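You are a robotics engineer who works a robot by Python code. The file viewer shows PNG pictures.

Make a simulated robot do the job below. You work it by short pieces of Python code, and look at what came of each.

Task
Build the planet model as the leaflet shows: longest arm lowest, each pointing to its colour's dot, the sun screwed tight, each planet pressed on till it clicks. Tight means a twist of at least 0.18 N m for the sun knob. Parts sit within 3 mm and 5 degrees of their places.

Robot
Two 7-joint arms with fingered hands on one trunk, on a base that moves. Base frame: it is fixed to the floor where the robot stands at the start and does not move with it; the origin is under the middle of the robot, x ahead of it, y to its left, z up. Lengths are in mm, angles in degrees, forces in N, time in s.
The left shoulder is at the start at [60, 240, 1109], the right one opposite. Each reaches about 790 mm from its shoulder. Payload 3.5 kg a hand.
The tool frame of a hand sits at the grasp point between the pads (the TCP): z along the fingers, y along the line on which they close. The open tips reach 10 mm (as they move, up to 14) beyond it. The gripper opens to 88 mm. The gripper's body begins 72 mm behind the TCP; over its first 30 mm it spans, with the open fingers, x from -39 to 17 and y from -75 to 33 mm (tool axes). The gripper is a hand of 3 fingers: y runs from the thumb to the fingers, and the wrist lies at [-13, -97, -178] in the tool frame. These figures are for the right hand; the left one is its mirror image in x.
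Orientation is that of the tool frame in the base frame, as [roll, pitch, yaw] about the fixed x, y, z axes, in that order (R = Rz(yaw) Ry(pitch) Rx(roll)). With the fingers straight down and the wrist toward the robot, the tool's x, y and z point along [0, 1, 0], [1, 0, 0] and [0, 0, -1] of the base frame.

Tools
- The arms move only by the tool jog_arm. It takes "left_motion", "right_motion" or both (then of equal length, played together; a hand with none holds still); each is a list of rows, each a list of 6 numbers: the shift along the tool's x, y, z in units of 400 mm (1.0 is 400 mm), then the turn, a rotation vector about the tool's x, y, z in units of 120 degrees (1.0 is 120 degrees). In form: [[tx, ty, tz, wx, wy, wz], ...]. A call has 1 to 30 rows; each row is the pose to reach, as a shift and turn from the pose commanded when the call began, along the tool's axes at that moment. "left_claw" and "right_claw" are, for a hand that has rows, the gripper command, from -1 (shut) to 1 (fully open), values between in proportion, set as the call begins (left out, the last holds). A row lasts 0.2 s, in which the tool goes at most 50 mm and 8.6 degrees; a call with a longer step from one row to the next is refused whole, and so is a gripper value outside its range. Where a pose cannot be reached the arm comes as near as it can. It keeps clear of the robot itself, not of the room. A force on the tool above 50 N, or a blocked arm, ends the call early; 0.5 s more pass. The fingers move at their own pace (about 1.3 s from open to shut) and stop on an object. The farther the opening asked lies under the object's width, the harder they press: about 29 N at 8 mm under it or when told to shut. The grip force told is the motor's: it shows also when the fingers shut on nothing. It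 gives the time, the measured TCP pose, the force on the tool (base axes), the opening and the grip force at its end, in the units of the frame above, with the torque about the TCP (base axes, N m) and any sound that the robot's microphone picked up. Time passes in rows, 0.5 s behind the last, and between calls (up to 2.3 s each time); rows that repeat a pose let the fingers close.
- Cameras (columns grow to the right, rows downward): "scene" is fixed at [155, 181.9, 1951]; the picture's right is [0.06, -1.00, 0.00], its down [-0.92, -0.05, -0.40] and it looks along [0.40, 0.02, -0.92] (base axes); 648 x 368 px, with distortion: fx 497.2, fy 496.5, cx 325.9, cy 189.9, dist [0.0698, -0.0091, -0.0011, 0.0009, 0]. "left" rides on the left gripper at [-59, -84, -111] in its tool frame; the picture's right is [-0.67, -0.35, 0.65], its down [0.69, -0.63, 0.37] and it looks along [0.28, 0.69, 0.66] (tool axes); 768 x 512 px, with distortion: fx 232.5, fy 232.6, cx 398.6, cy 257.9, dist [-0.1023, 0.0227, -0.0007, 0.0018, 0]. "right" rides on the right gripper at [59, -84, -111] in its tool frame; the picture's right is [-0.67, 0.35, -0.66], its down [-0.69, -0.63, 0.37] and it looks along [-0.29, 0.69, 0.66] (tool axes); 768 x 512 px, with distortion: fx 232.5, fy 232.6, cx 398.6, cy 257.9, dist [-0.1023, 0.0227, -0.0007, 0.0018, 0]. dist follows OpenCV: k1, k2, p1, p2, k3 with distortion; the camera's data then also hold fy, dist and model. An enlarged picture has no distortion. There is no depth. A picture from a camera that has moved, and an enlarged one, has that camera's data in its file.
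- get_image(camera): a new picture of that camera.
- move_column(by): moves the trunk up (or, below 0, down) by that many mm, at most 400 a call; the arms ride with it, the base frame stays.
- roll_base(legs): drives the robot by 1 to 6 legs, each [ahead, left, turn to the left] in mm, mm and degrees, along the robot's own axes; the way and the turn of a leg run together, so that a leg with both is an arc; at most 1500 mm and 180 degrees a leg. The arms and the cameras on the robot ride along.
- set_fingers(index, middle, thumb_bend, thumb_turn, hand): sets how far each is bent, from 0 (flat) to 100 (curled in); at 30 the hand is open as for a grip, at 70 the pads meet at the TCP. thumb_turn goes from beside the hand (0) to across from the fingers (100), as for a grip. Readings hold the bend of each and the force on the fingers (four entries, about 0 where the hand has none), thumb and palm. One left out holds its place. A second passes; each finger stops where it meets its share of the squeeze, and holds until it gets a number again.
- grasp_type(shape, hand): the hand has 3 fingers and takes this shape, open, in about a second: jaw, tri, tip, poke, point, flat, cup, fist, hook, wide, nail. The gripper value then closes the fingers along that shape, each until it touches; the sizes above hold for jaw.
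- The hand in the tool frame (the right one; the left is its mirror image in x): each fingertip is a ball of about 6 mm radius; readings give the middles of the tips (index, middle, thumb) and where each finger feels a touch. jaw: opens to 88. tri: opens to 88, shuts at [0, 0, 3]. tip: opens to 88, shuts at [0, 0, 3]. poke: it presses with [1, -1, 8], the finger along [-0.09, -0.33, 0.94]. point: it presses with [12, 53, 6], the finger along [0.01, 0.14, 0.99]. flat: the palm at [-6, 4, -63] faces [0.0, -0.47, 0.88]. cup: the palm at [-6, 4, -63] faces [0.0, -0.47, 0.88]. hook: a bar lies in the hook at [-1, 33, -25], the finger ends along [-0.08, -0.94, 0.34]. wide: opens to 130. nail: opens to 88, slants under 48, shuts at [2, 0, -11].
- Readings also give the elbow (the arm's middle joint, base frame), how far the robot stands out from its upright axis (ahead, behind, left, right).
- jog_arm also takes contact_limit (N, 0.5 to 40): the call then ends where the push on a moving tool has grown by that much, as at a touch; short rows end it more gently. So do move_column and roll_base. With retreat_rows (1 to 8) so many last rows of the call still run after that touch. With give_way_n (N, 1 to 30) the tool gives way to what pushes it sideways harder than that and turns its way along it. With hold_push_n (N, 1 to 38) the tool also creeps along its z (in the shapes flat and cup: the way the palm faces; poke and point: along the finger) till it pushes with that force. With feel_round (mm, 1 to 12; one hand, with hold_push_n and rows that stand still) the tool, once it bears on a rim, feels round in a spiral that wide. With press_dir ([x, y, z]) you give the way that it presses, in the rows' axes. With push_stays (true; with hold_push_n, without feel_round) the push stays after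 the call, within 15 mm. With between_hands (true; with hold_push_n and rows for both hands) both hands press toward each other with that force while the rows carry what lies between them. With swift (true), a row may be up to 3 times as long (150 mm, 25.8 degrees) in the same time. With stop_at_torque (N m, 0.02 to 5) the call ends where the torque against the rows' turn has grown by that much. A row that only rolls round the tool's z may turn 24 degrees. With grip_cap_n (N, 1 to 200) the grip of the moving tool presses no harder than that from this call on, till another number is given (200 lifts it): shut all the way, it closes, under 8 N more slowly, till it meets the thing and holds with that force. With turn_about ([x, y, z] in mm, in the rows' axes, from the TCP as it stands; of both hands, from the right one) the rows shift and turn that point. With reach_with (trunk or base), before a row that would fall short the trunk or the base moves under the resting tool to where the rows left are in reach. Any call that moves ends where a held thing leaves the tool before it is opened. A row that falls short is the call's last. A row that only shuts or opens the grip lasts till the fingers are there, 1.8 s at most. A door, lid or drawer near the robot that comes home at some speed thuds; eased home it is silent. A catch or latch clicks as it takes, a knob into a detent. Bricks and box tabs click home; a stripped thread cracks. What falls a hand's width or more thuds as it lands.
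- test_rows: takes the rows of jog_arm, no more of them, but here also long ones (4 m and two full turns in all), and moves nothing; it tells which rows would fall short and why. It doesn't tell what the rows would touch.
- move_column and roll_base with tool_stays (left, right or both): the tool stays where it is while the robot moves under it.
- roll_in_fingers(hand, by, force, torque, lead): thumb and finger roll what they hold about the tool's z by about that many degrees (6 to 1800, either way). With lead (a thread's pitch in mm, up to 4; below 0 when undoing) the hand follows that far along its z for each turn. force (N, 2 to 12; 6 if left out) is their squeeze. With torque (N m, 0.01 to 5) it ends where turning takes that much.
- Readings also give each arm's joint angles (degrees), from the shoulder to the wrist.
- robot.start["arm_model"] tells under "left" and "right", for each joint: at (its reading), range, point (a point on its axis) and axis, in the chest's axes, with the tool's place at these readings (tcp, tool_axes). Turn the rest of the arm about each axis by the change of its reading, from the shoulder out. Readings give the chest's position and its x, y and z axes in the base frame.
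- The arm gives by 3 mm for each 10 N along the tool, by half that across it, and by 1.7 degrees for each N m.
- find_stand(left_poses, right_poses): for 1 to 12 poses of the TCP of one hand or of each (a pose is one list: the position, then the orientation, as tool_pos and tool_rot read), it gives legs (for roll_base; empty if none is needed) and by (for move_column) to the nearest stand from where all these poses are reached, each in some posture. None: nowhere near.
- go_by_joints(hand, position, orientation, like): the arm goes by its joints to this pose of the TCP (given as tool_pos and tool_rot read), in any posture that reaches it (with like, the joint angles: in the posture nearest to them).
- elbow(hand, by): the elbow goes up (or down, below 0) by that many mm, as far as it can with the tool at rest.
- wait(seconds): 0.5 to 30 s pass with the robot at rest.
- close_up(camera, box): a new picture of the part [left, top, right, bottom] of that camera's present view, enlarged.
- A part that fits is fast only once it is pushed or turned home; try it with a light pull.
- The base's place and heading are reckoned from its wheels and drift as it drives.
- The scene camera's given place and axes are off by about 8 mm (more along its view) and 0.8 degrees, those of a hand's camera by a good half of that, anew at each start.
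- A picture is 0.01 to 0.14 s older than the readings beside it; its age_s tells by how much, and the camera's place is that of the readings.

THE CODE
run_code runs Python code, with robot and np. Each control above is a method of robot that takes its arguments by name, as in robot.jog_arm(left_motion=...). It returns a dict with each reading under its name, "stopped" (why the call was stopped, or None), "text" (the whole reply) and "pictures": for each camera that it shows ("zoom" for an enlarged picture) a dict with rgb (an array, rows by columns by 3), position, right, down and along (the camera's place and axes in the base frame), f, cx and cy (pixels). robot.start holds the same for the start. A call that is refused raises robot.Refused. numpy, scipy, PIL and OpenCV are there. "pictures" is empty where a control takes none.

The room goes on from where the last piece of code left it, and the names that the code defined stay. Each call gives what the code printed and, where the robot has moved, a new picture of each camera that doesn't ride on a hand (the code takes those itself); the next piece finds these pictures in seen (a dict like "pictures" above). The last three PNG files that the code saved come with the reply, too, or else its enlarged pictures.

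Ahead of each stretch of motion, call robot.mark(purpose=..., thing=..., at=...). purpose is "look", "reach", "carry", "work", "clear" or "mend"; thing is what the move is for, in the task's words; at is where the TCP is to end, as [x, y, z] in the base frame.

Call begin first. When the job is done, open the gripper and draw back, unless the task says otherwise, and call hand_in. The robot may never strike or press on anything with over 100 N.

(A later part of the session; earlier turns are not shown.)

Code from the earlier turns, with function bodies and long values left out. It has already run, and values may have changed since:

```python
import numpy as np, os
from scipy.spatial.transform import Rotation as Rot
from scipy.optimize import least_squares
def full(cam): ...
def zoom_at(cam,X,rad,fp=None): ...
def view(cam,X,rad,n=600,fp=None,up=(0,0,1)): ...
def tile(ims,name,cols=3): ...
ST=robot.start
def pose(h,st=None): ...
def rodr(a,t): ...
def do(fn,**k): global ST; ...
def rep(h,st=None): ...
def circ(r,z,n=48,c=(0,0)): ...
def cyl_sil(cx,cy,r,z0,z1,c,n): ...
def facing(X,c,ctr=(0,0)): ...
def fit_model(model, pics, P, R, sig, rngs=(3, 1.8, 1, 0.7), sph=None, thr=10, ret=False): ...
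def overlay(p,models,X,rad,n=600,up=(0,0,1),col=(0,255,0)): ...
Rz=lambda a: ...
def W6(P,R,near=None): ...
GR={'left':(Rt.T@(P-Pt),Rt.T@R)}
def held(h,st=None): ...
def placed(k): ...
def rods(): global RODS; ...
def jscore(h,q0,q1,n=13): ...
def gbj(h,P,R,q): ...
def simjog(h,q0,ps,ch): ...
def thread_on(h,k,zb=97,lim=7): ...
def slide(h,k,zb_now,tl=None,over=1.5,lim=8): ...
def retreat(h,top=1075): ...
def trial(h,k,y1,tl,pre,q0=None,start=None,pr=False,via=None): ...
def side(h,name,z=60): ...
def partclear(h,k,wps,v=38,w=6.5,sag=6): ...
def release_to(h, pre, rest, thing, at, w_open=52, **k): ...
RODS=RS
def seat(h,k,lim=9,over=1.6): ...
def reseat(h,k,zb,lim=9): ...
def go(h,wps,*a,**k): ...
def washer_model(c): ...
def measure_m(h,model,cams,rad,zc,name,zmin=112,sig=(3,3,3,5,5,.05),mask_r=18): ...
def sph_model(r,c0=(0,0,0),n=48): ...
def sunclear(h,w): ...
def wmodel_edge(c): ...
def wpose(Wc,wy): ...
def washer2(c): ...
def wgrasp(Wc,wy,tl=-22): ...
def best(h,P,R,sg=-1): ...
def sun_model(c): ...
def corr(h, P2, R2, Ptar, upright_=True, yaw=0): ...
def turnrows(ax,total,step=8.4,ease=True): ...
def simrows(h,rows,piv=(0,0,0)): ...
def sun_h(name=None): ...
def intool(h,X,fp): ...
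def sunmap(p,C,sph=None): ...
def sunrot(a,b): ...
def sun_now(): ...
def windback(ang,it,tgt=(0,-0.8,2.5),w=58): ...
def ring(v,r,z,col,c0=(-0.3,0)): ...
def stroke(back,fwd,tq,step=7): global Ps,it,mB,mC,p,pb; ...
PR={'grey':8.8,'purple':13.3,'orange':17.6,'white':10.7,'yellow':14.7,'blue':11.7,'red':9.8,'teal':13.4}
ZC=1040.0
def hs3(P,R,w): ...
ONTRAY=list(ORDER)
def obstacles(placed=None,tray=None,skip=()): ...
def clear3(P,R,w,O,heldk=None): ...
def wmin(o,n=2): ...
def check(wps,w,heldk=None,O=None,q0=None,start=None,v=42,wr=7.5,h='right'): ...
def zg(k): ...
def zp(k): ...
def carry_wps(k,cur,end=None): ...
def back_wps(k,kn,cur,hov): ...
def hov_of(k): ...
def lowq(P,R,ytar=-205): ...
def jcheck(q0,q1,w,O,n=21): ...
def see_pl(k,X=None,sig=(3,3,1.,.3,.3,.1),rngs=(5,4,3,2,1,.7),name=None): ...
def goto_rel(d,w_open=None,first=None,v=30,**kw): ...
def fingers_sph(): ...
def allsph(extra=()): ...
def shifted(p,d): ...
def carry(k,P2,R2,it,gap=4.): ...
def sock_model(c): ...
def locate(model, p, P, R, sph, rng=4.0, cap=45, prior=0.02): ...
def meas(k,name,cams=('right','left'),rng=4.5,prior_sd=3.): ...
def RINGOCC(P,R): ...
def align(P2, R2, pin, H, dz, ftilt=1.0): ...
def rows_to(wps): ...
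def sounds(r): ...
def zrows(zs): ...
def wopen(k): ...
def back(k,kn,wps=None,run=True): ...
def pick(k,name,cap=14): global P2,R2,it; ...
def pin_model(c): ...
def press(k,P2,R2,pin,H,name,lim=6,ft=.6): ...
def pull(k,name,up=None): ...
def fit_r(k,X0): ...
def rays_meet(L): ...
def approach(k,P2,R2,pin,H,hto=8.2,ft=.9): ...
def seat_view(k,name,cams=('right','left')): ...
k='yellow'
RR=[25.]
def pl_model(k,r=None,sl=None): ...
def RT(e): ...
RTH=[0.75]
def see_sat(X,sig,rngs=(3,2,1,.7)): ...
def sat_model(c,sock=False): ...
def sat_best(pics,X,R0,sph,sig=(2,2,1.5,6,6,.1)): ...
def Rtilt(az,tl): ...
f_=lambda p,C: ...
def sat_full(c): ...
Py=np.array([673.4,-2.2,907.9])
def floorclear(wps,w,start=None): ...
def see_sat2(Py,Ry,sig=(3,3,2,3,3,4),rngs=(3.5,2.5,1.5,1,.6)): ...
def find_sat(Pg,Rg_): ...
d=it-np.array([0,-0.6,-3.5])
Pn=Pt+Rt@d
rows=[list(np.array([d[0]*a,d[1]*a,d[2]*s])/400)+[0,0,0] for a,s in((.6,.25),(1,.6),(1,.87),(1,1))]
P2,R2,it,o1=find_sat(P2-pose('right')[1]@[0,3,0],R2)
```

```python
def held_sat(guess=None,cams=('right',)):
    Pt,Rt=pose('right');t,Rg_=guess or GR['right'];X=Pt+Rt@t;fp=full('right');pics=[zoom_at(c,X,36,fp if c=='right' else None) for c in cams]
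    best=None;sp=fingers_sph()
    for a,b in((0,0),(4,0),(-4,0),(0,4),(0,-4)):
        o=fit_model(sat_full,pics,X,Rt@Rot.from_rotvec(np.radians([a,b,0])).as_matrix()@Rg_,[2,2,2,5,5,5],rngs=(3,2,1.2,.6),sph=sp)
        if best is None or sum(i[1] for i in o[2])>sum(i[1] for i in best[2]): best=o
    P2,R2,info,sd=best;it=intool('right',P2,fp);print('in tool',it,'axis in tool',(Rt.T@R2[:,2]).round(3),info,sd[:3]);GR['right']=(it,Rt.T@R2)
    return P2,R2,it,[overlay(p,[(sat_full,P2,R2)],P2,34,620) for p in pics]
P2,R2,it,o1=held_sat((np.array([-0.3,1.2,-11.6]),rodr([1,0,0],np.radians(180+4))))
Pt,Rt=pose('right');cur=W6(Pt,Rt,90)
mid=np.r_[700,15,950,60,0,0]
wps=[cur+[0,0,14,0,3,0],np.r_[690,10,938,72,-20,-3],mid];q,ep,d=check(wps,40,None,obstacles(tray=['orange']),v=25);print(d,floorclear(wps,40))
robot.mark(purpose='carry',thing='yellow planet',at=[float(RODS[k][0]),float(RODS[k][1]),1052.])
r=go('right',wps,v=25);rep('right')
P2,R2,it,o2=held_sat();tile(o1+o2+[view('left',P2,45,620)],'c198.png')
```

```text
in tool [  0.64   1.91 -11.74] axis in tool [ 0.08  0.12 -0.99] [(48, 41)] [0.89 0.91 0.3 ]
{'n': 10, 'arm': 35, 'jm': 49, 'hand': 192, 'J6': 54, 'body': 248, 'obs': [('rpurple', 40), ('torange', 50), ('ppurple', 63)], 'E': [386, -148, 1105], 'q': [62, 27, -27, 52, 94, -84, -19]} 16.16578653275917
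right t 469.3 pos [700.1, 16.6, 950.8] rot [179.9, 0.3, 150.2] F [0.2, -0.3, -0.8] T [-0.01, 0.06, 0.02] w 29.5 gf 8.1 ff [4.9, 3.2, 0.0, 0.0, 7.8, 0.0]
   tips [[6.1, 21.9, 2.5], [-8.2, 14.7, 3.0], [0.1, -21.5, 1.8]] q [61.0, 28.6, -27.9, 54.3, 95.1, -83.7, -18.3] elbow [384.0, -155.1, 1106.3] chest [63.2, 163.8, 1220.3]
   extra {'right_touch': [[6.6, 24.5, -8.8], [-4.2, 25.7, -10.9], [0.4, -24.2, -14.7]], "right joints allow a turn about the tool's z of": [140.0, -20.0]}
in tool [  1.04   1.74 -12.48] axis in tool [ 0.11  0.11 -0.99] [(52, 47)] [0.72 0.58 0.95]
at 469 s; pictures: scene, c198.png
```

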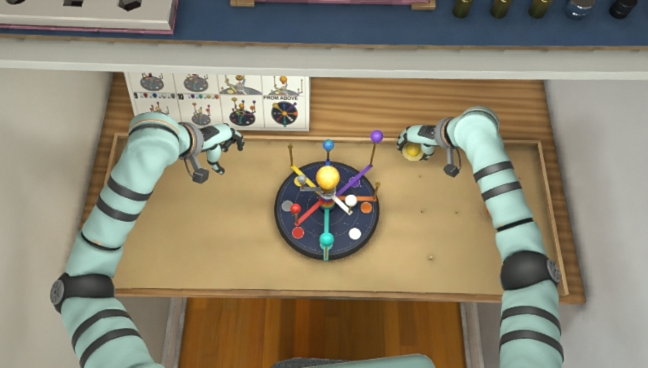

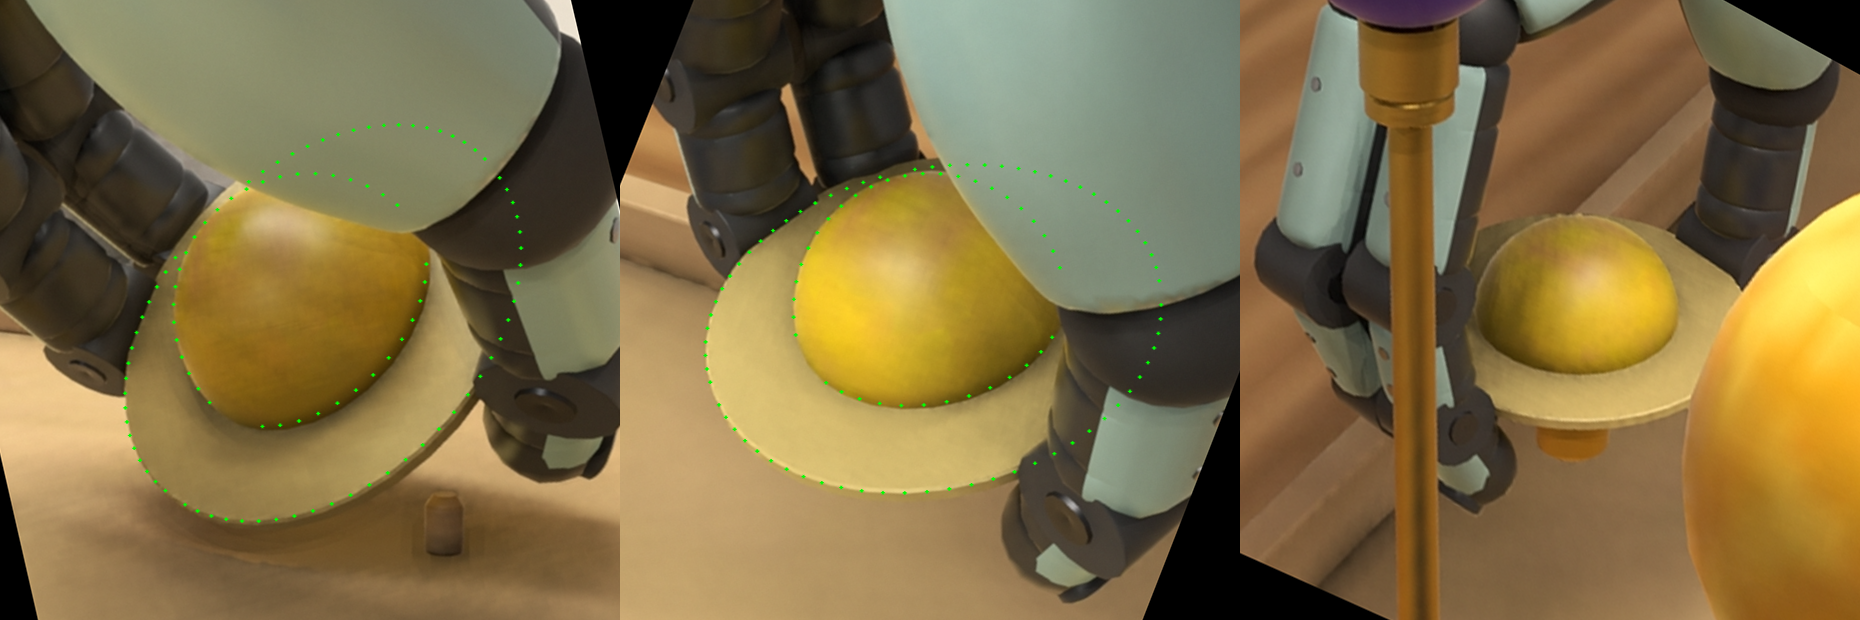

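```python
ONTRAY.remove('yellow')
Pt,Rt=pose('right');cur=W6(Pt,Rt,60);Ph,Rh=held('right')
Rd=Rz(30-60)@Rot.from_rotvec(np.cross(Rh[:,2],[0,0,1.])/np.linalg.norm(np.cross(Rh[:,2],[0,0,1.]))*np.arccos(Rh[2,2])).as_matrix()
Rn=Rd@Rt;e=W6(np.r_[RODS[k][:2],ZC+6.5+5.5+23]-Rn@GR['right'][0],Rn,30);print(e)
pts=[[728,45,1030],[740,125,1082],[722,215,1090],[684,270,1082],e[:3]+[7,-4,7]];ss=[.35,.7,.9,1,1]
wps=[np.r_[p,cur[3:]+(e[3:]-cur[3:])*s] for p,s in zip(pts,ss)]+[e]
q,ep,d=check(wps,40,'yellow',obstacles(skip=('ryellow',)),v=34);print(d)
assert d['arm']>22 and d['jm']>8 and d['obs'][0][1]>12
r=go('right',wps,v=34);rep('right')
pin=np.r_[RODS[k][:2],ZC]
tile([view('right',pin+[0,0,22],45,620),view('left',pin+[0,0,22],45,620),view('scene',pin+[0,0,22],45,620)],'c199.png')
```

```text
[ 651.44  286.79 1062.37   30.53    6.48   -6.18]
{'n': 14, 'arm': 54, 'jm': 32, 'hand': 81, 'J6': 75, 'body': 268, 'obs': [('ppurple', 25), ('pblue', 27), ('pgrey', 37)], 'E': [409, -27, 1152], 'q': [78, 9, -45, 66, 66, -80, 56]}
right t 473.3 pos [651.6, 283.7, 1063.6] rot [173.9, -6.6, 120.9] F [0.3, -0.5, 0.0] T [-0.04, 0.01, -0.03] w 29.9 gf 7.5 ff [4.9, 2.4, 0.1, 0.0, 7.2, 0.0]
   tips [[6.1, 21.9, 2.5], [-8.2, 14.7, 3.0], [-0.1, -20.9, 3.0]] q [76.6, 9.7, -42.8, 68.1, 65.8, -81.9, 56.0] elbow [406.9, -33.1, 1149.8] chest [63.6, 165.3, 1219.6]
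   extra {'right_touch': [[8.1, 26.1, -8.5], [-4.7, 25.8, -12.2], [0.1, -24.1, -14.5]], "right joints allow a turn about the tool's z of": [70.0, -60.0]}
at 473 s; pictures: scene, c199.png
```

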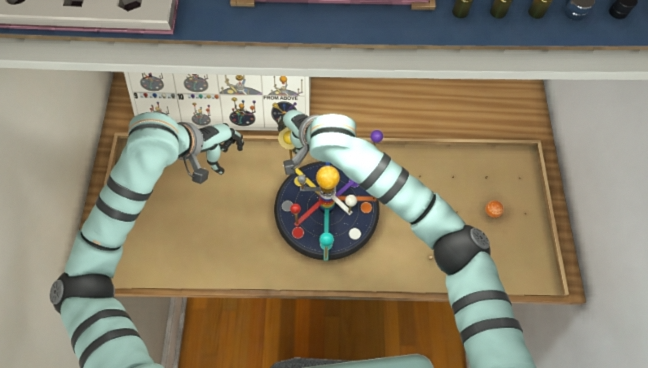

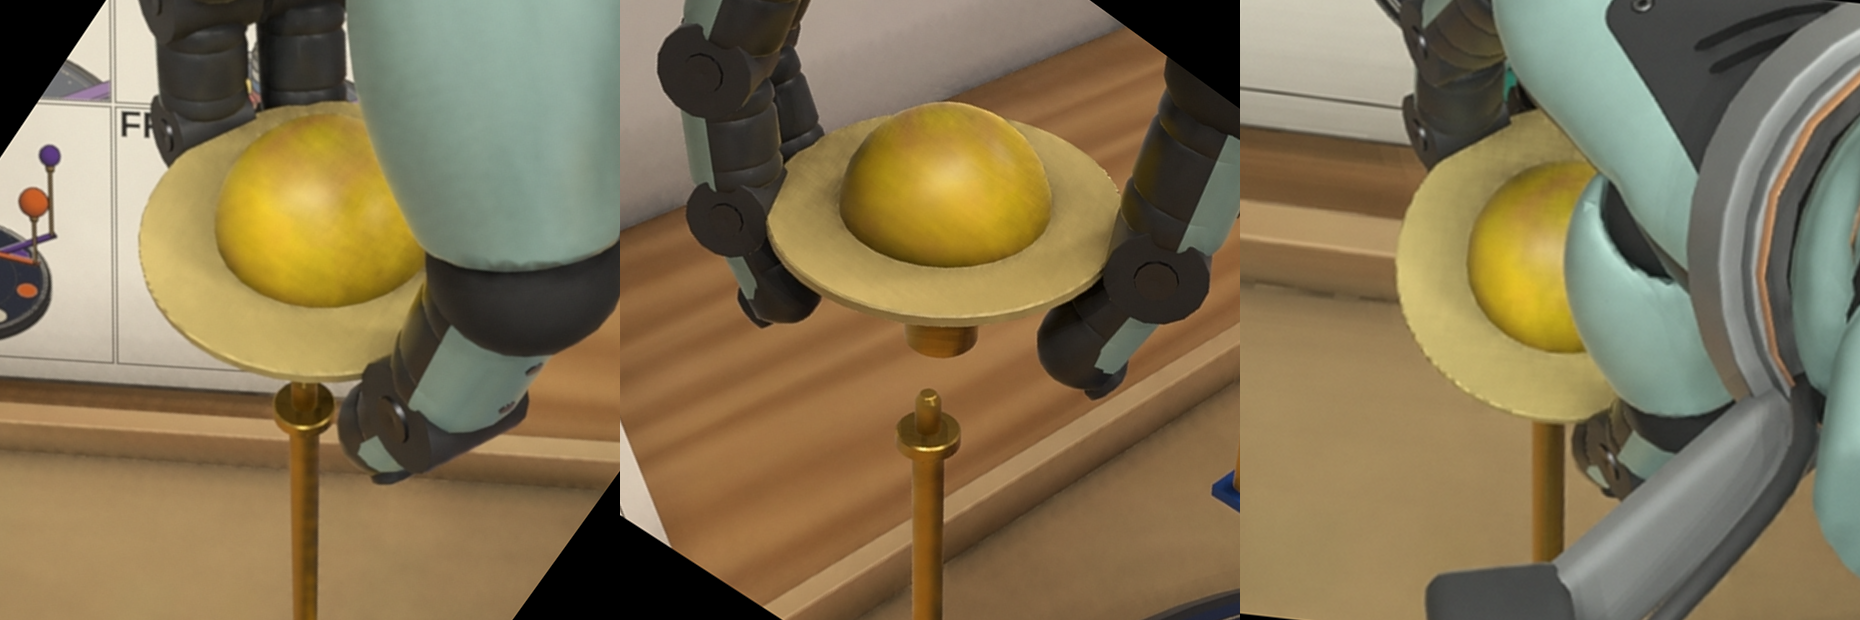

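```python
def sat_full2(c):
    E=sat_model(c)
    def vis(X):
        d=c-X;t=-X[:,2]/d[:,2];Y=X+t[:,None]*d;return np.hypot(Y[:,0],Y[:,1])>26.2
    for X,T,w in sock_model(c+[0,0,23]):
        X=X-[0,0,23];q=vis(X)
        if q.any(): E.append((X[q],T[q],1.5))
    return [e for e in E if len(e[0])]
def meas_sat(name,cams=('right','left')):
    P,R=held('right');pin=np.r_[RODS['yellow'][:2],ZC];X=(P+pin)/2+[0,0,2];pics=[];ov=[];sp=fingers_sph()
    for cam in cams:
        p=zoom_at(cam,X,40);ex=[(P,15.5)]+RINGOCC(P,R)+[(P-R@[0,0,z],5.8) for z in(17,21)]
        Pp,sP,nP=locate(pin_model,p,pin,np.eye(3),allsph(ex),3.5);d=pin-Pp;print(' ',cam,'pin',sP,nP,(-d).round(1))
        if cam==cams[0]: d0=d
        q=shifted(p,d);q['sph']=(sp[0]+d,sp[1]);pics.append(q)
    # start from the dome's place in each view
    L=[(q['position'],locate(lambda c:sat_model(c)[:2],q,P+d0,R,q['sph'],4.5)[0]) for q in pics];C0=rays_meet(L)[0];best=None
    for a,b in((0,0),(3,0),(-3,0),(0,3),(0,-3)):
        o=fit_model(sat_full2,pics,C0,Rot.from_rotvec(np.radians([a,b,0])).as_matrix()@R,[2,2,2,5,5,.1],rngs=(2,1.4,1,.6))
        if best is None or sum(i[1] for i in o[2])>sum(i[1] for i in best[2]): best=o
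    P2,R2,info,sd=best;B=P2-R2@[0,0,23];print('socket off',(B-pin)[:2].round(2),'above collar',round(B[2]-ZC,2),'centre off',(P2-pin)[:2].round(2),'tilt',np.degrees(R2[:2,2]).round(1),info,sd[:5])
    Pt,Rt=pose('right');GR['right']=(Rt.T@(P2-d0-Pt),Rt.T@R2);print('  in tool',GR['right'][0])
    tile([overlay(q,[(sat_full2,P2,R2),(pin_model,pin,np.eye(3))],X,36,780) for q in pics],name);return P2,R2,pin,23.
P2,R2,pin,H=meas_sat('c200.png')
```

```text
right pin 0.67 79 [0.2 0.8 0.2]
  left pin 0.56 93 [0.1 0.1 0.1]
socket off [ 1.25 -3.46] above collar 14.93 centre off [ 0.2  -2.96] tilt [-2.6  1.2] [(55, 44), (100, 78)] [0.08 0.06 0.07 0.2  0.15]
  in tool [  2.     2.57 -14.18]
at 473 s; pictures: c200.png
```

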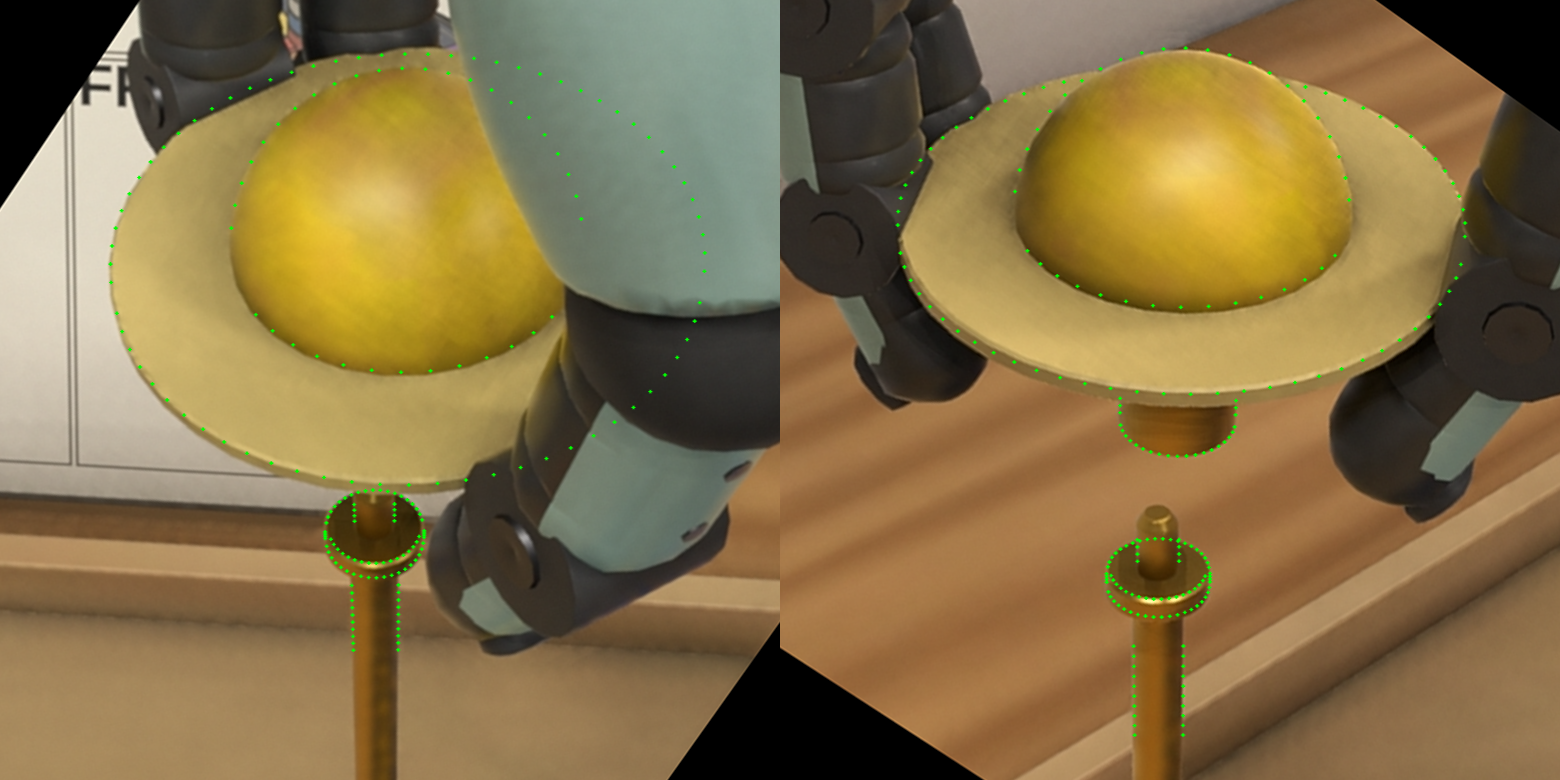

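```python
def sat_model(c,sock=False):
    r0=PR['yellow'];E=[];X,T,_=sph_model(r0,n=48)(c)[0];q=X[:,2]>RTH[0]+.5;E.append((X[q],T[q],1.))
    def vis(X):
        d=c-X;d/=np.linalg.norm(d,axis=1)[:,None];t=-(X*d).sum(1);return (np.linalg.norm(X+t[:,None]*d,axis=1)>r0+.5)|(t<0)
    X,T=circ(r0,RTH[0],40);f=facing(X,c);q=f>.3;E.append((X[q],T[q],1.))
    X,T=circ(RR[0],RTH[0]-.1,72);f=facing(X,c);q=(f<0.1)&vis(X);E.append((X[q],T[q],1.))
    X,T=circ(RR[0]-.05,0.45,72);f=facing(X,c);q=f>0.45;E.append((X[q],T[q],.6))
    return E
P2,R2,pin,H=meas_sat('c201.png')
```

```text
right pin 0.68 85 [0.2 0.8 0.2]
  left pin 0.55 93 [-0.1  0.3 -0.3]
socket off [ 1.59 -3.73] above collar 15.29 centre off [-0.11 -2.99] tilt [-4.2  1.8] [(48, 46), (96, 94)] [0.08 0.06 0.07 0.17 0.16]
  in tool [  2.17   2.33 -14.51]
at 473 s; pictures: c201.png
```

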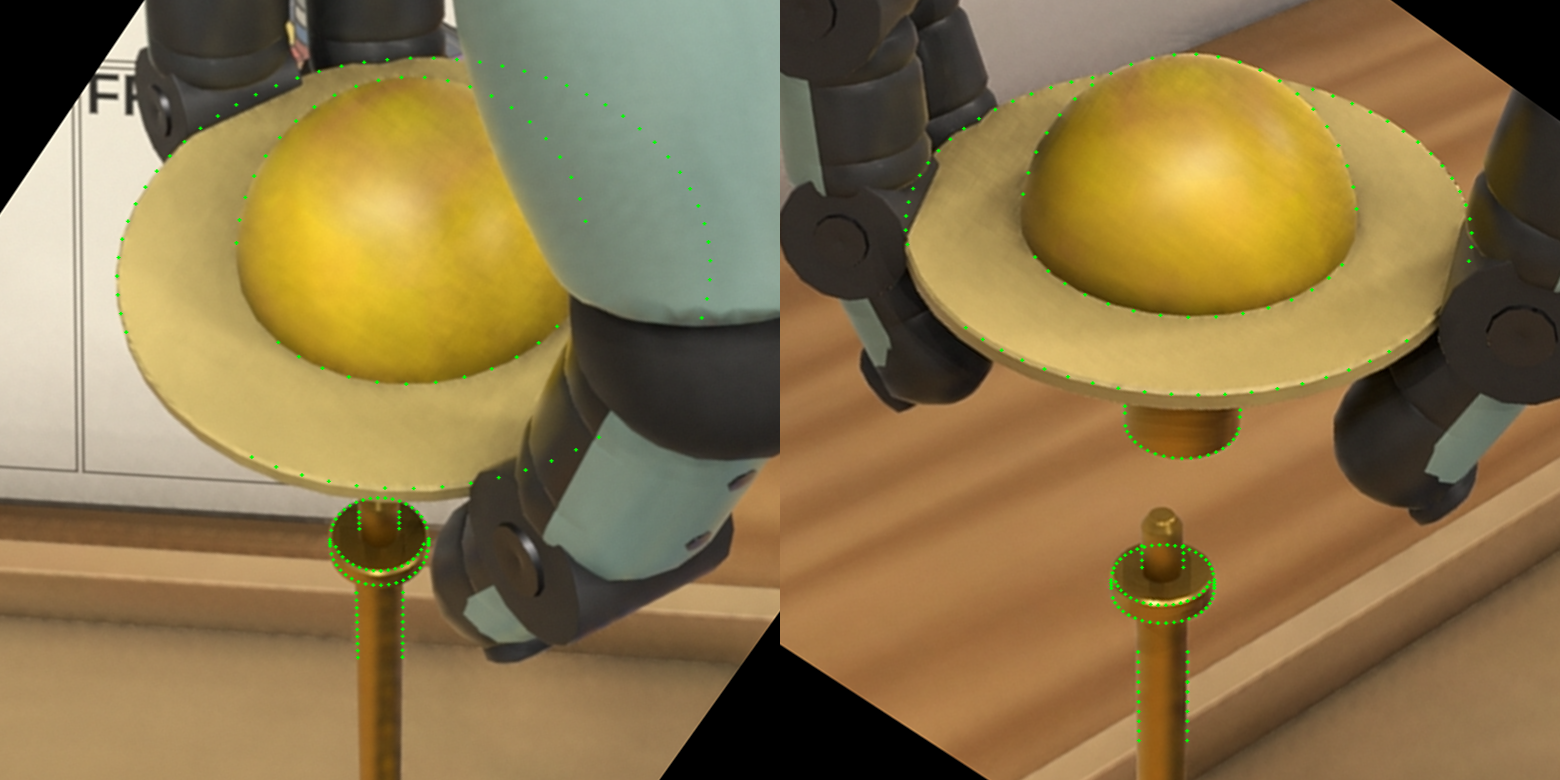

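```python
r=approach(k,P2,R2,pin,H,hto=9.2,ft=1.);rep('right')
def meas_sat2(name,cams=('right','left','scene')):
    P,R=held('right');pin=np.r_[RODS['yellow'][:2],ZC];X=(P+pin)/2+[0,0,2];sp=fingers_sph();rows_=[];ov=[];Rs=[]
    for cam in cams:
        p=zoom_at(cam,X,42);ex=[(P,15.5)]+RINGOCC(P,R)+[(P-R@[0,0,z],5.8) for z in(17,21)]
        def pm(c): return pin_model(c)+cyl_sil(0,0,2.45,-40,-23,c,10)
        Pp,sP,nP=locate(pm,p,pin,np.eye(3),allsph(ex),3.)
        C,sC,nC=locate(sat_full2,p,P,R,sp,4.);C,R2,info,sd=fit_model(sat_full2,[p],C,R,[1,1,1,2,2,.1],rngs=(1.2,.8,.6),sph=sp)
        d=pin-Pp;print(' ',cam,'pin',sP,nP,(-d).round(1),'planet',sC,info,'tilt',np.degrees(R2[:2,2]).round(1))
        if cam==cams[0]: d0=d
        rows_.append((p['position']+d,C+d,.35 if cam=='left' else 1.2));Rs.append(R2);ov.append(overlay(p,[(sat_full2,C,R2),(pm,Pp,np.eye(3))],X,38,620))
    def res(x):
        o=[]
        for O_,C,sv in rows_:
            L=C-O_;L/=np.linalg.norm(L);a=np.cross(L,[0,0,1.]);a/=np.linalg.norm(a);b=np.cross(a,L);o+=[(x-C)@a/.15,(x-C)@b/sv]
        return np.array(o)
    f=least_squares(res,P);P2=f.x;R2=Rot.from_matrix(Rs[:2]).mean().as_matrix();B=P2-R2@[0,0,23]
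    print('socket off',(B-pin)[:2].round(2),'above collar',round(B[2]-ZC,2),'centre off',(P2-pin)[:2].round(2),'tilt',np.degrees(R2[:2,2]).round(1),'resid',res(P2).round(1))
    Pt,Rt=pose('right');GR['right']=(Rt.T@(P2-d0-Pt),Rt.T@R2);tile(ov,name);return P2,R2,pin,23.
P2,R2,pin,H=meas_sat2('c202.png')
```

```text
right t 474.3 pos [650.6, 288.3, 1058.4] rot [176.7, -10.5, 120.3] F [0.3, 0.6, 0.5] T [-0.02, 0.01, -0.03] w 29.9 gf 8.3 ff [4.9, 2.4, 0.0, 0.1, 7.1, 0.1]
   tips [[6.1, 21.9, 2.5], [-8.2, 14.7, 3.0], [-0.1, -20.9, 3.0]] q [76.9, 8.5, -41.4, 64.2, 69.2, -81.5, 54.6] elbow [407.9, -21.1, 1148.6] chest [63.6, 165.3, 1219.6]
   extra {'right_touch': [[6.8, 25.9, -10.3], [-4.6, 25.8, -11.6], [0.4, -24.1, -14.1]], "right joints allow a turn about the tool's z of": [60.0, -50.0]}
  right pin 0.67 45 [-1.1  0.3 -0.8] planet 0.74 [(49, 42)] tilt [1.3 0.1]
  left pin 0.55 113 [-0.   0.4 -0.3] planet 0.77 [(96, 94)] tilt [0. 0.]
  scene pin 0.48 11 [-1.6 -0.  -0.9] planet 0.58 [(41, 39)] tilt [0.5 0.2]
socket off [-0.18  0.47] above collar 8.66 centre off [0.09 0.5 ] tilt [0.7 0.1] resid [ 1.  -0.1 -0.2  0.2 -0.9 -0.8]
at 474 s; pictures: scene, c202.png
```

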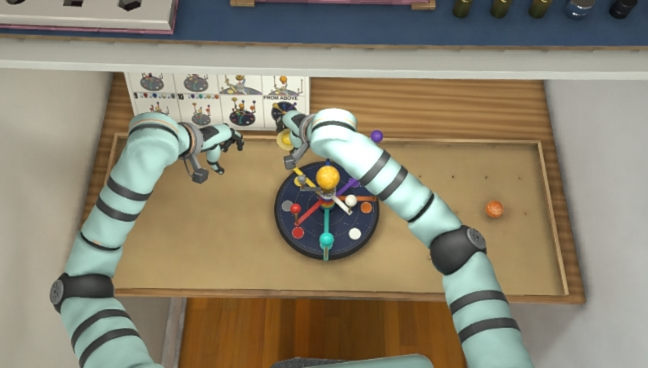

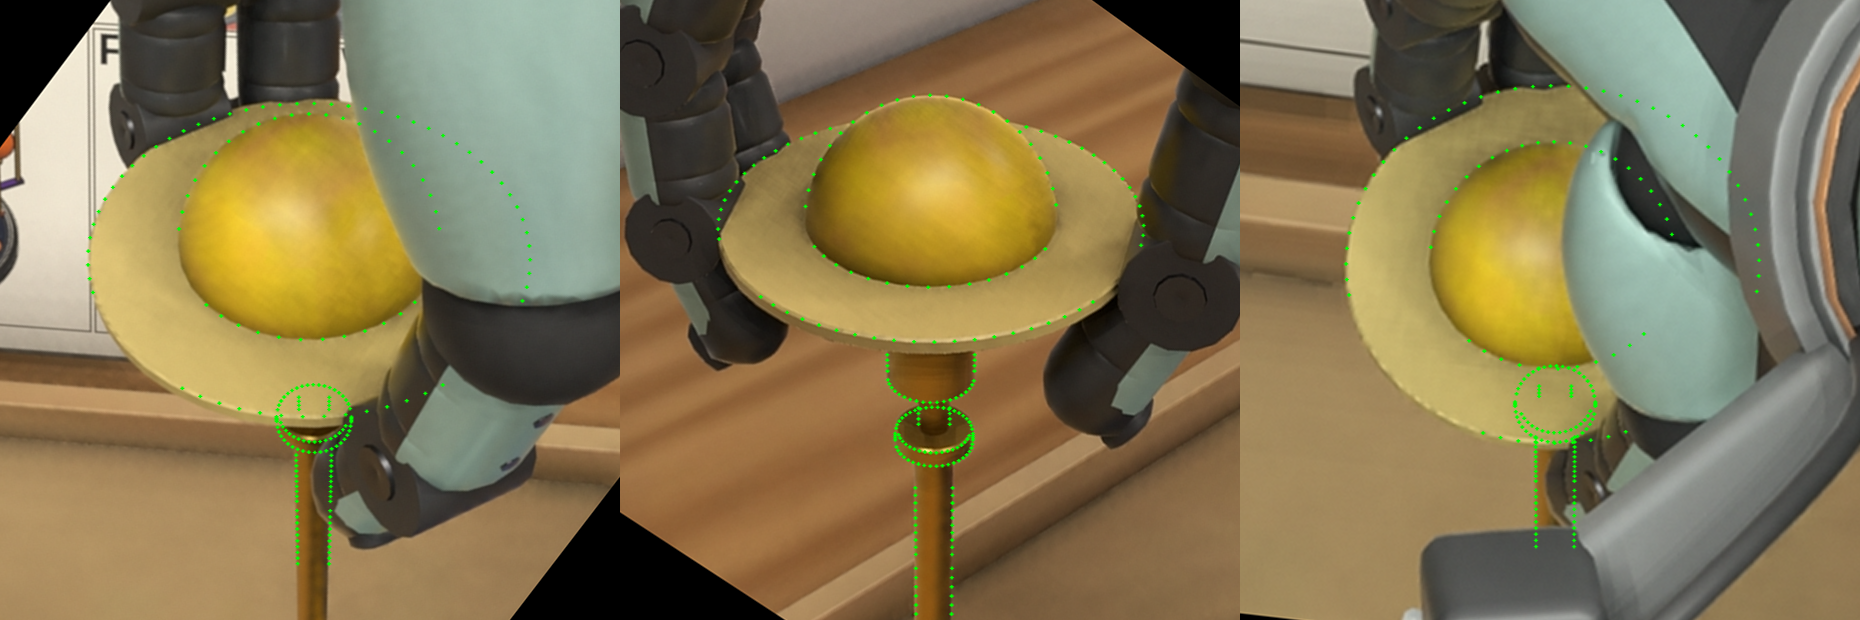

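```python
r=press(k,P2,R2,pin,H,'c203a.png',ft=0)
tile([view('left',pin+[0,0,16],34,620),view('left',pin+[0,0,2],12,620)],'c203b.png')
```

```text
right t 476.2 pos [650.1, 288.5, 1049.4] rot [176.6, -10.4, 120.4] F [0.5, 0.7, 1.7] T [0.0, -0.03, 0.04] w 29.1 gf 7.7 ff [5.8, 2.2, 0.0, 0.0, 7.0, 0.0]
   tips [[6.1, 21.9, 2.5], [-6.4, 16.2, 3.1], [1.5, -20.1, 1.8]] q [76.0, 8.4, -41.7, 64.1, 68.4, -80.4, 54.0] elbow [406.1, -22.9, 1145.5] chest [63.5, 165.4, 1219.6]
   extra {'right_touch': [[7.4, 26.1, -11.6], [-4.0, 25.9, -13.3], [0.3, -24.9, -14.3]], "right joints allow a turn about the tool's z of": [60.0, -50.0]}
[]
at 476 s; pictures: scene, c203a.png, c203b.png
```

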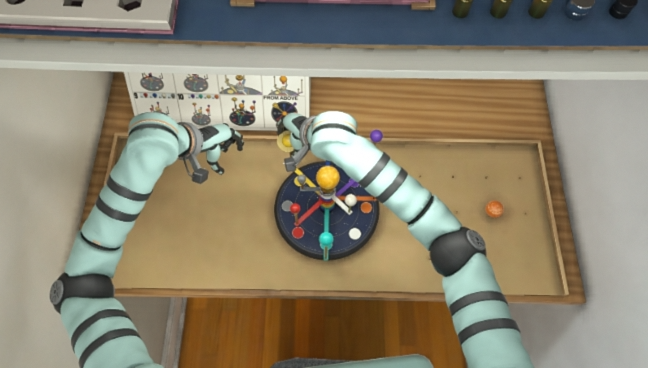

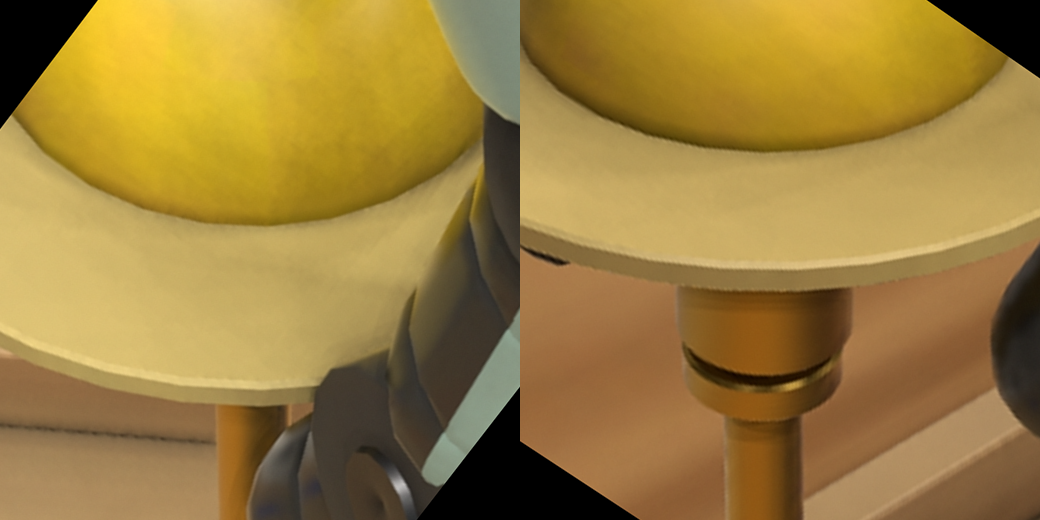

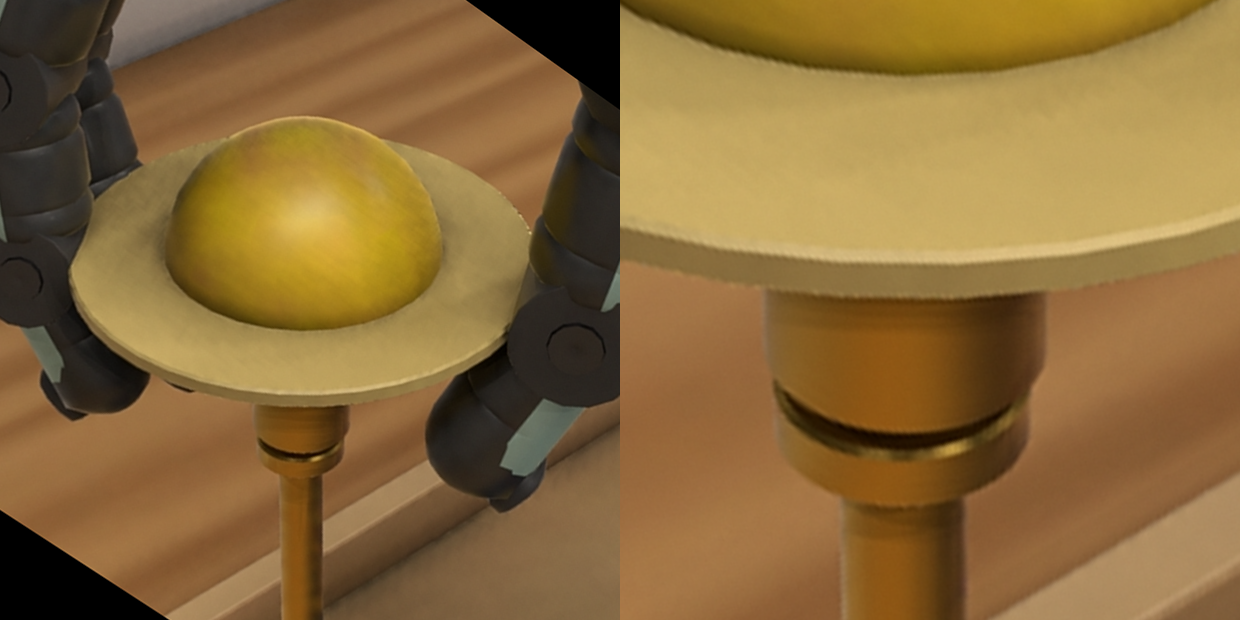

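```python
import inspect
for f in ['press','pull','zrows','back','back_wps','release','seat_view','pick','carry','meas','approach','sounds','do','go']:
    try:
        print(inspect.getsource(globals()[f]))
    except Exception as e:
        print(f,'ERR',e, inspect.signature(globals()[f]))
print(pose('right'))
```

```text
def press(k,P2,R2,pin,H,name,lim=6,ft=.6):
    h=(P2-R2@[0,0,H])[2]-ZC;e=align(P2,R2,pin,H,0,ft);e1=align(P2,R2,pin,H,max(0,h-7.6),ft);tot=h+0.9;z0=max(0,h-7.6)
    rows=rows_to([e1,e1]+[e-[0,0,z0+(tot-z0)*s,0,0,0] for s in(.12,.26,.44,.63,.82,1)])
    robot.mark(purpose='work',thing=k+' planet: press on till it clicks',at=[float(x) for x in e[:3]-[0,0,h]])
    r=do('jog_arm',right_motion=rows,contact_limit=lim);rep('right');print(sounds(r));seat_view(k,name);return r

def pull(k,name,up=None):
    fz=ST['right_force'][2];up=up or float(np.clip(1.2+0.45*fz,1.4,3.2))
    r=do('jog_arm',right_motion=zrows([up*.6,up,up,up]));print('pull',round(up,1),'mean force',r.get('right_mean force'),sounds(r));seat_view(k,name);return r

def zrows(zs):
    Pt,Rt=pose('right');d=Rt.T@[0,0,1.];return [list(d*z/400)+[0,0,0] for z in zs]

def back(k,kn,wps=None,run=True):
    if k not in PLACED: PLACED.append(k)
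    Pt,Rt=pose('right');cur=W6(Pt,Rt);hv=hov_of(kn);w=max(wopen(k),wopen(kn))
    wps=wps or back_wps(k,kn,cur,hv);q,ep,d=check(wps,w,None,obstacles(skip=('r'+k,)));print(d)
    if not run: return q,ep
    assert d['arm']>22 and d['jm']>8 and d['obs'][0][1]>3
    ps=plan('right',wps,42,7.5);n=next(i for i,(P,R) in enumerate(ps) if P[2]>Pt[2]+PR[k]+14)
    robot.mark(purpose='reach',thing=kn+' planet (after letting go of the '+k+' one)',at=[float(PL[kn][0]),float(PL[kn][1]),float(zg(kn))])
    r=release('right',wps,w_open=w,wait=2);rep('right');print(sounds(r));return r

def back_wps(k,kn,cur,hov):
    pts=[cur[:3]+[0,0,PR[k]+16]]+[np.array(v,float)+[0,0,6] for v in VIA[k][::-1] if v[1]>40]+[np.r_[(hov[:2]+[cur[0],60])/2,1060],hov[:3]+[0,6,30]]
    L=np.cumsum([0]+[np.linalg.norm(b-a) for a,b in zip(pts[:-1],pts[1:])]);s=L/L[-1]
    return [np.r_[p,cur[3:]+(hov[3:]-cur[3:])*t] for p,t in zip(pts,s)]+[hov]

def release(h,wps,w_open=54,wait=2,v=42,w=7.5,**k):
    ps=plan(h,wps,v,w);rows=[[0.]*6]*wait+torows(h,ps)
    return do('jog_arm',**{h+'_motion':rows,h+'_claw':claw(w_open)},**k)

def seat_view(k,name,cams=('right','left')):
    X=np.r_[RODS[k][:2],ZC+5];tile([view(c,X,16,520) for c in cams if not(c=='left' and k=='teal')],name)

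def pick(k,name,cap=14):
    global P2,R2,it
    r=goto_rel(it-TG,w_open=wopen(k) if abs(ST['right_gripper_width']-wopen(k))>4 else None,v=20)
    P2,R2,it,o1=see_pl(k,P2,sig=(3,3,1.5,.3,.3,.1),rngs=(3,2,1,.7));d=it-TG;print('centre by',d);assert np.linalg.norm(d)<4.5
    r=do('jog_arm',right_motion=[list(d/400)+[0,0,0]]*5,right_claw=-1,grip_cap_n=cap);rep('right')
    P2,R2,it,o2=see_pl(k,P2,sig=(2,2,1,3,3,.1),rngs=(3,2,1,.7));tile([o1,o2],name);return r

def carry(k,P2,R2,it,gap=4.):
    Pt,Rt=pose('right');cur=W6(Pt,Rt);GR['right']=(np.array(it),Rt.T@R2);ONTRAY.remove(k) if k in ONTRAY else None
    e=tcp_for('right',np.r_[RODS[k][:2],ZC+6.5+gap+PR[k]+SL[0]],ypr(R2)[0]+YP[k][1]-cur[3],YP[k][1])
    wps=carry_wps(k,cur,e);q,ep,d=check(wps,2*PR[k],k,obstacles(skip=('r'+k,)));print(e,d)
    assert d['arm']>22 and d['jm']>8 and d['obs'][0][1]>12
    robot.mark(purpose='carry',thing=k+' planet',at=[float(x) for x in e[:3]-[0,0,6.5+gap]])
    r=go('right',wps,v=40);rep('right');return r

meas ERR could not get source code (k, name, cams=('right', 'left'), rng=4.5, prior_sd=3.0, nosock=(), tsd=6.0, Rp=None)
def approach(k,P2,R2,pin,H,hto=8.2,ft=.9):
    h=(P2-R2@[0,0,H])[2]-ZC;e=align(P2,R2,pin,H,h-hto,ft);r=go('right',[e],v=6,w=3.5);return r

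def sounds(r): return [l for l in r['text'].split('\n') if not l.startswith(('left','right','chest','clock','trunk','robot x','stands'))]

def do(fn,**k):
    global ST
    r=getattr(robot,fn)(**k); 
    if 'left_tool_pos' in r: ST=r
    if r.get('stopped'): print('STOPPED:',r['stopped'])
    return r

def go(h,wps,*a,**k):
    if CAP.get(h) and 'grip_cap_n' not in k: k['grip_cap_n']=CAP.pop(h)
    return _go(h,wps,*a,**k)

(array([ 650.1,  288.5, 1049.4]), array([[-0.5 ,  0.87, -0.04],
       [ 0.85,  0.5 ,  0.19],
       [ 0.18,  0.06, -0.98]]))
at 476 s; pictures: none, as the robot has not moved
```

```python
X=np.r_[RODS['yellow'][:2],ZC+5]
ims=[view('right',X,16,520),view('left',X,16,520),view('right',X+[0,0,12],60,520),view('left',X+[0,0,12],50,520)]
tile(ims,'c204.png')
print(ST['text'])
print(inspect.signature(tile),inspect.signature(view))
```

```text
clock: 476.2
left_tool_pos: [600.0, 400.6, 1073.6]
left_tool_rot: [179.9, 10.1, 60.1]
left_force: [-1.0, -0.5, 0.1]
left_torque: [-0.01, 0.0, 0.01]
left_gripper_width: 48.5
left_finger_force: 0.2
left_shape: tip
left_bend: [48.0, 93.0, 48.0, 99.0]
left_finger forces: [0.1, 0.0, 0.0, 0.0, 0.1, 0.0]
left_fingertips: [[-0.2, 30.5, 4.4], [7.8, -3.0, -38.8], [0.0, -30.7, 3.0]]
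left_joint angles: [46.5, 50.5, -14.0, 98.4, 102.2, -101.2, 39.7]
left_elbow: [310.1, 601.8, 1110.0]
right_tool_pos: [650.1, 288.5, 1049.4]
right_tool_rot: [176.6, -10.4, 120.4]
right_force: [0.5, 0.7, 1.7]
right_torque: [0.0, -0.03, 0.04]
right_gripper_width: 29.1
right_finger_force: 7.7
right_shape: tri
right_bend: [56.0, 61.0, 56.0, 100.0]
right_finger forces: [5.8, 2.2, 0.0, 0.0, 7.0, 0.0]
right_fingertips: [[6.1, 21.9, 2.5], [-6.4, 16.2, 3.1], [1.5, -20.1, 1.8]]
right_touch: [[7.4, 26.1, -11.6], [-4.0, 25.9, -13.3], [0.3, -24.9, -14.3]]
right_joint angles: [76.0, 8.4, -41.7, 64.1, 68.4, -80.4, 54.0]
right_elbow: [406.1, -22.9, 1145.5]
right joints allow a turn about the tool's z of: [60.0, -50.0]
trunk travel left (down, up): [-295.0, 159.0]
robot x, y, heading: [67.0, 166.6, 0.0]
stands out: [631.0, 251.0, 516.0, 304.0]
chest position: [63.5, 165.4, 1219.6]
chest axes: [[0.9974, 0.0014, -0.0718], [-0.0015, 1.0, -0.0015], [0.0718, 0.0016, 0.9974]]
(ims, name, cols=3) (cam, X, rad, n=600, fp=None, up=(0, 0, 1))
at 476 s; pictures: c204.png
```

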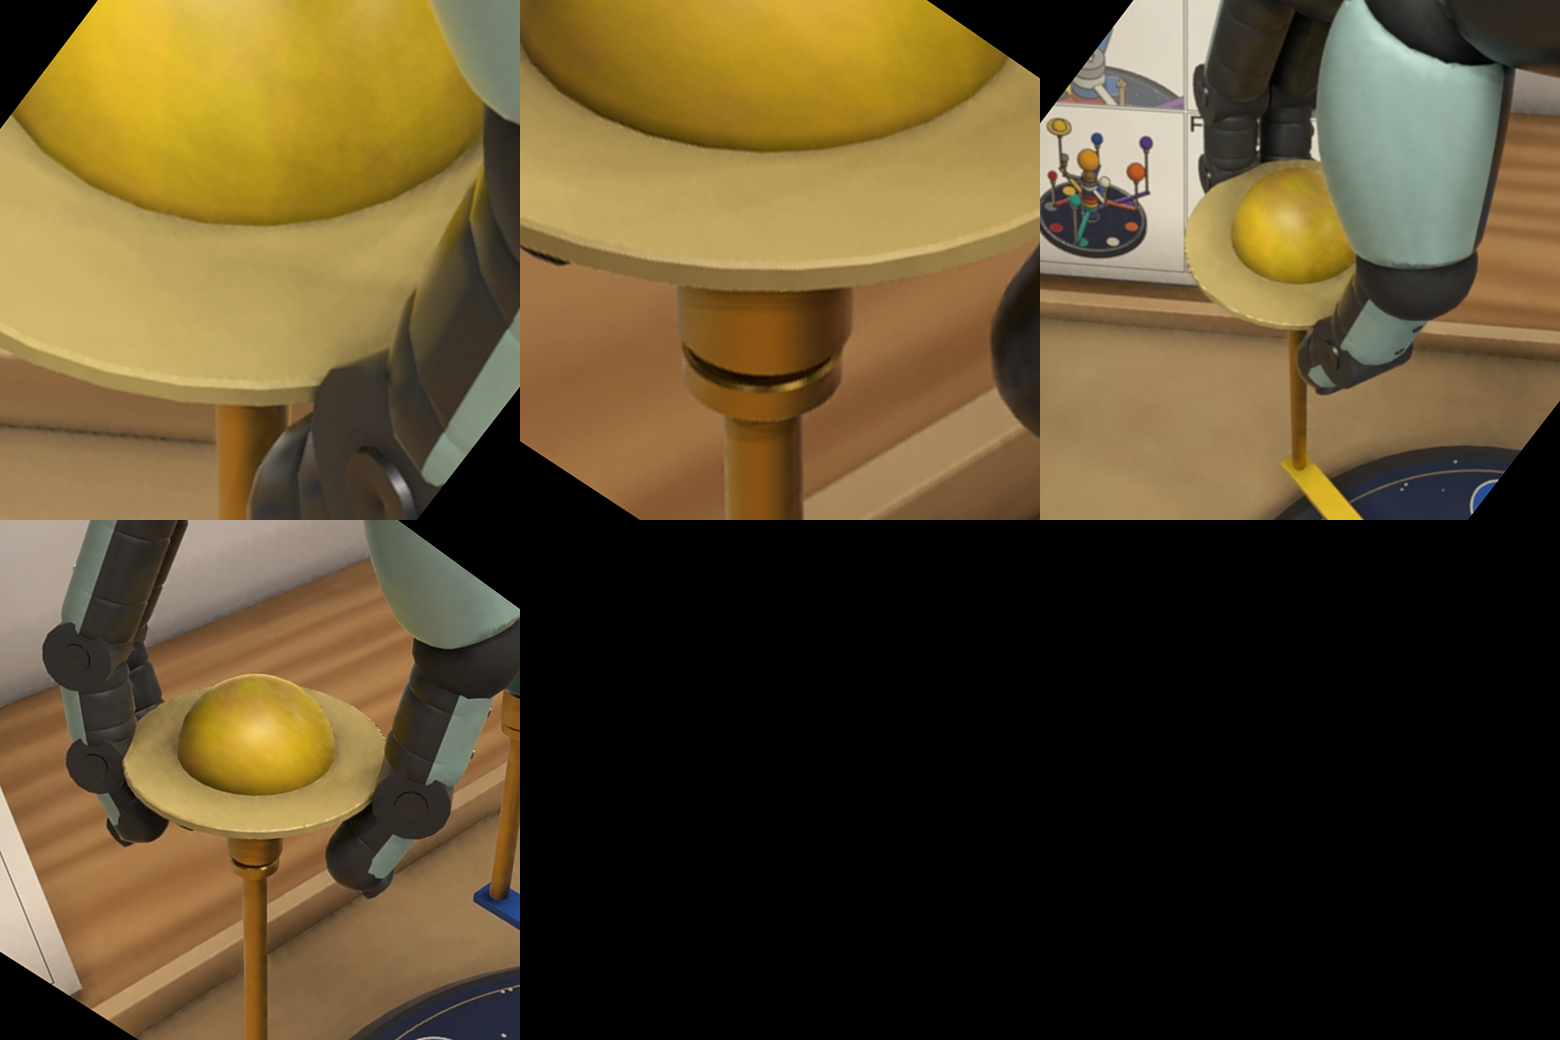

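```python
k='yellow'
robot.mark(purpose='work',thing='yellow ringed planet: press on till it clicks',at=[650.1,288.5,1047.4])
r=do('jog_arm',right_motion=zrows([-0.7,-1.4,-2.0,-2.4]),contact_limit=6);rep('right');print(sounds(r),r.get('heard'),r['right_force'],r['right_touch'])
X=np.r_[RODS['yellow'][:2],ZC+5]
tile([view('left',X,16,520),view('left',X+[0,0,12],50,520),view('right',X+[0,0,12],60,520)],'c205.png')
```

```text
right t 477.5 pos [649.1, 288.1, 1046.5] rot [176.7, -10.3, 120.3] F [0.2, 2.0, 1.6] T [-0.03, 0.01, -0.06] w 29.1 gf 8.0 ff [5.2, 1.5, 0.1, 0.0, 4.7, 0.0]
   tips [[7.1, 21.3, 2.4], [-7.0, 14.7, 3.2], [1.2, -20.0, 0.3]] q [75.6, 8.4, -41.9, 64.1, 68.1, -80.1, 53.9] elbow [405.9, -25.2, 1141.9] chest [63.6, 165.6, 1219.6]
   extra {'right_touch': [[7.4, 26.2, -13.5], [-5.0, 26.7, -15.9], [-0.3, -22.9, -18.1]], "right joints allow a turn about the tool's z of": [60.0, -50.0]}
[] None [0.2, 2.0, 1.6] [[7.4, 26.2, -13.5], [-5.0, 26.7, -15.9], [-0.3, -22.9, -18.1]]
at 478 s; pictures: scene, c205.png
```

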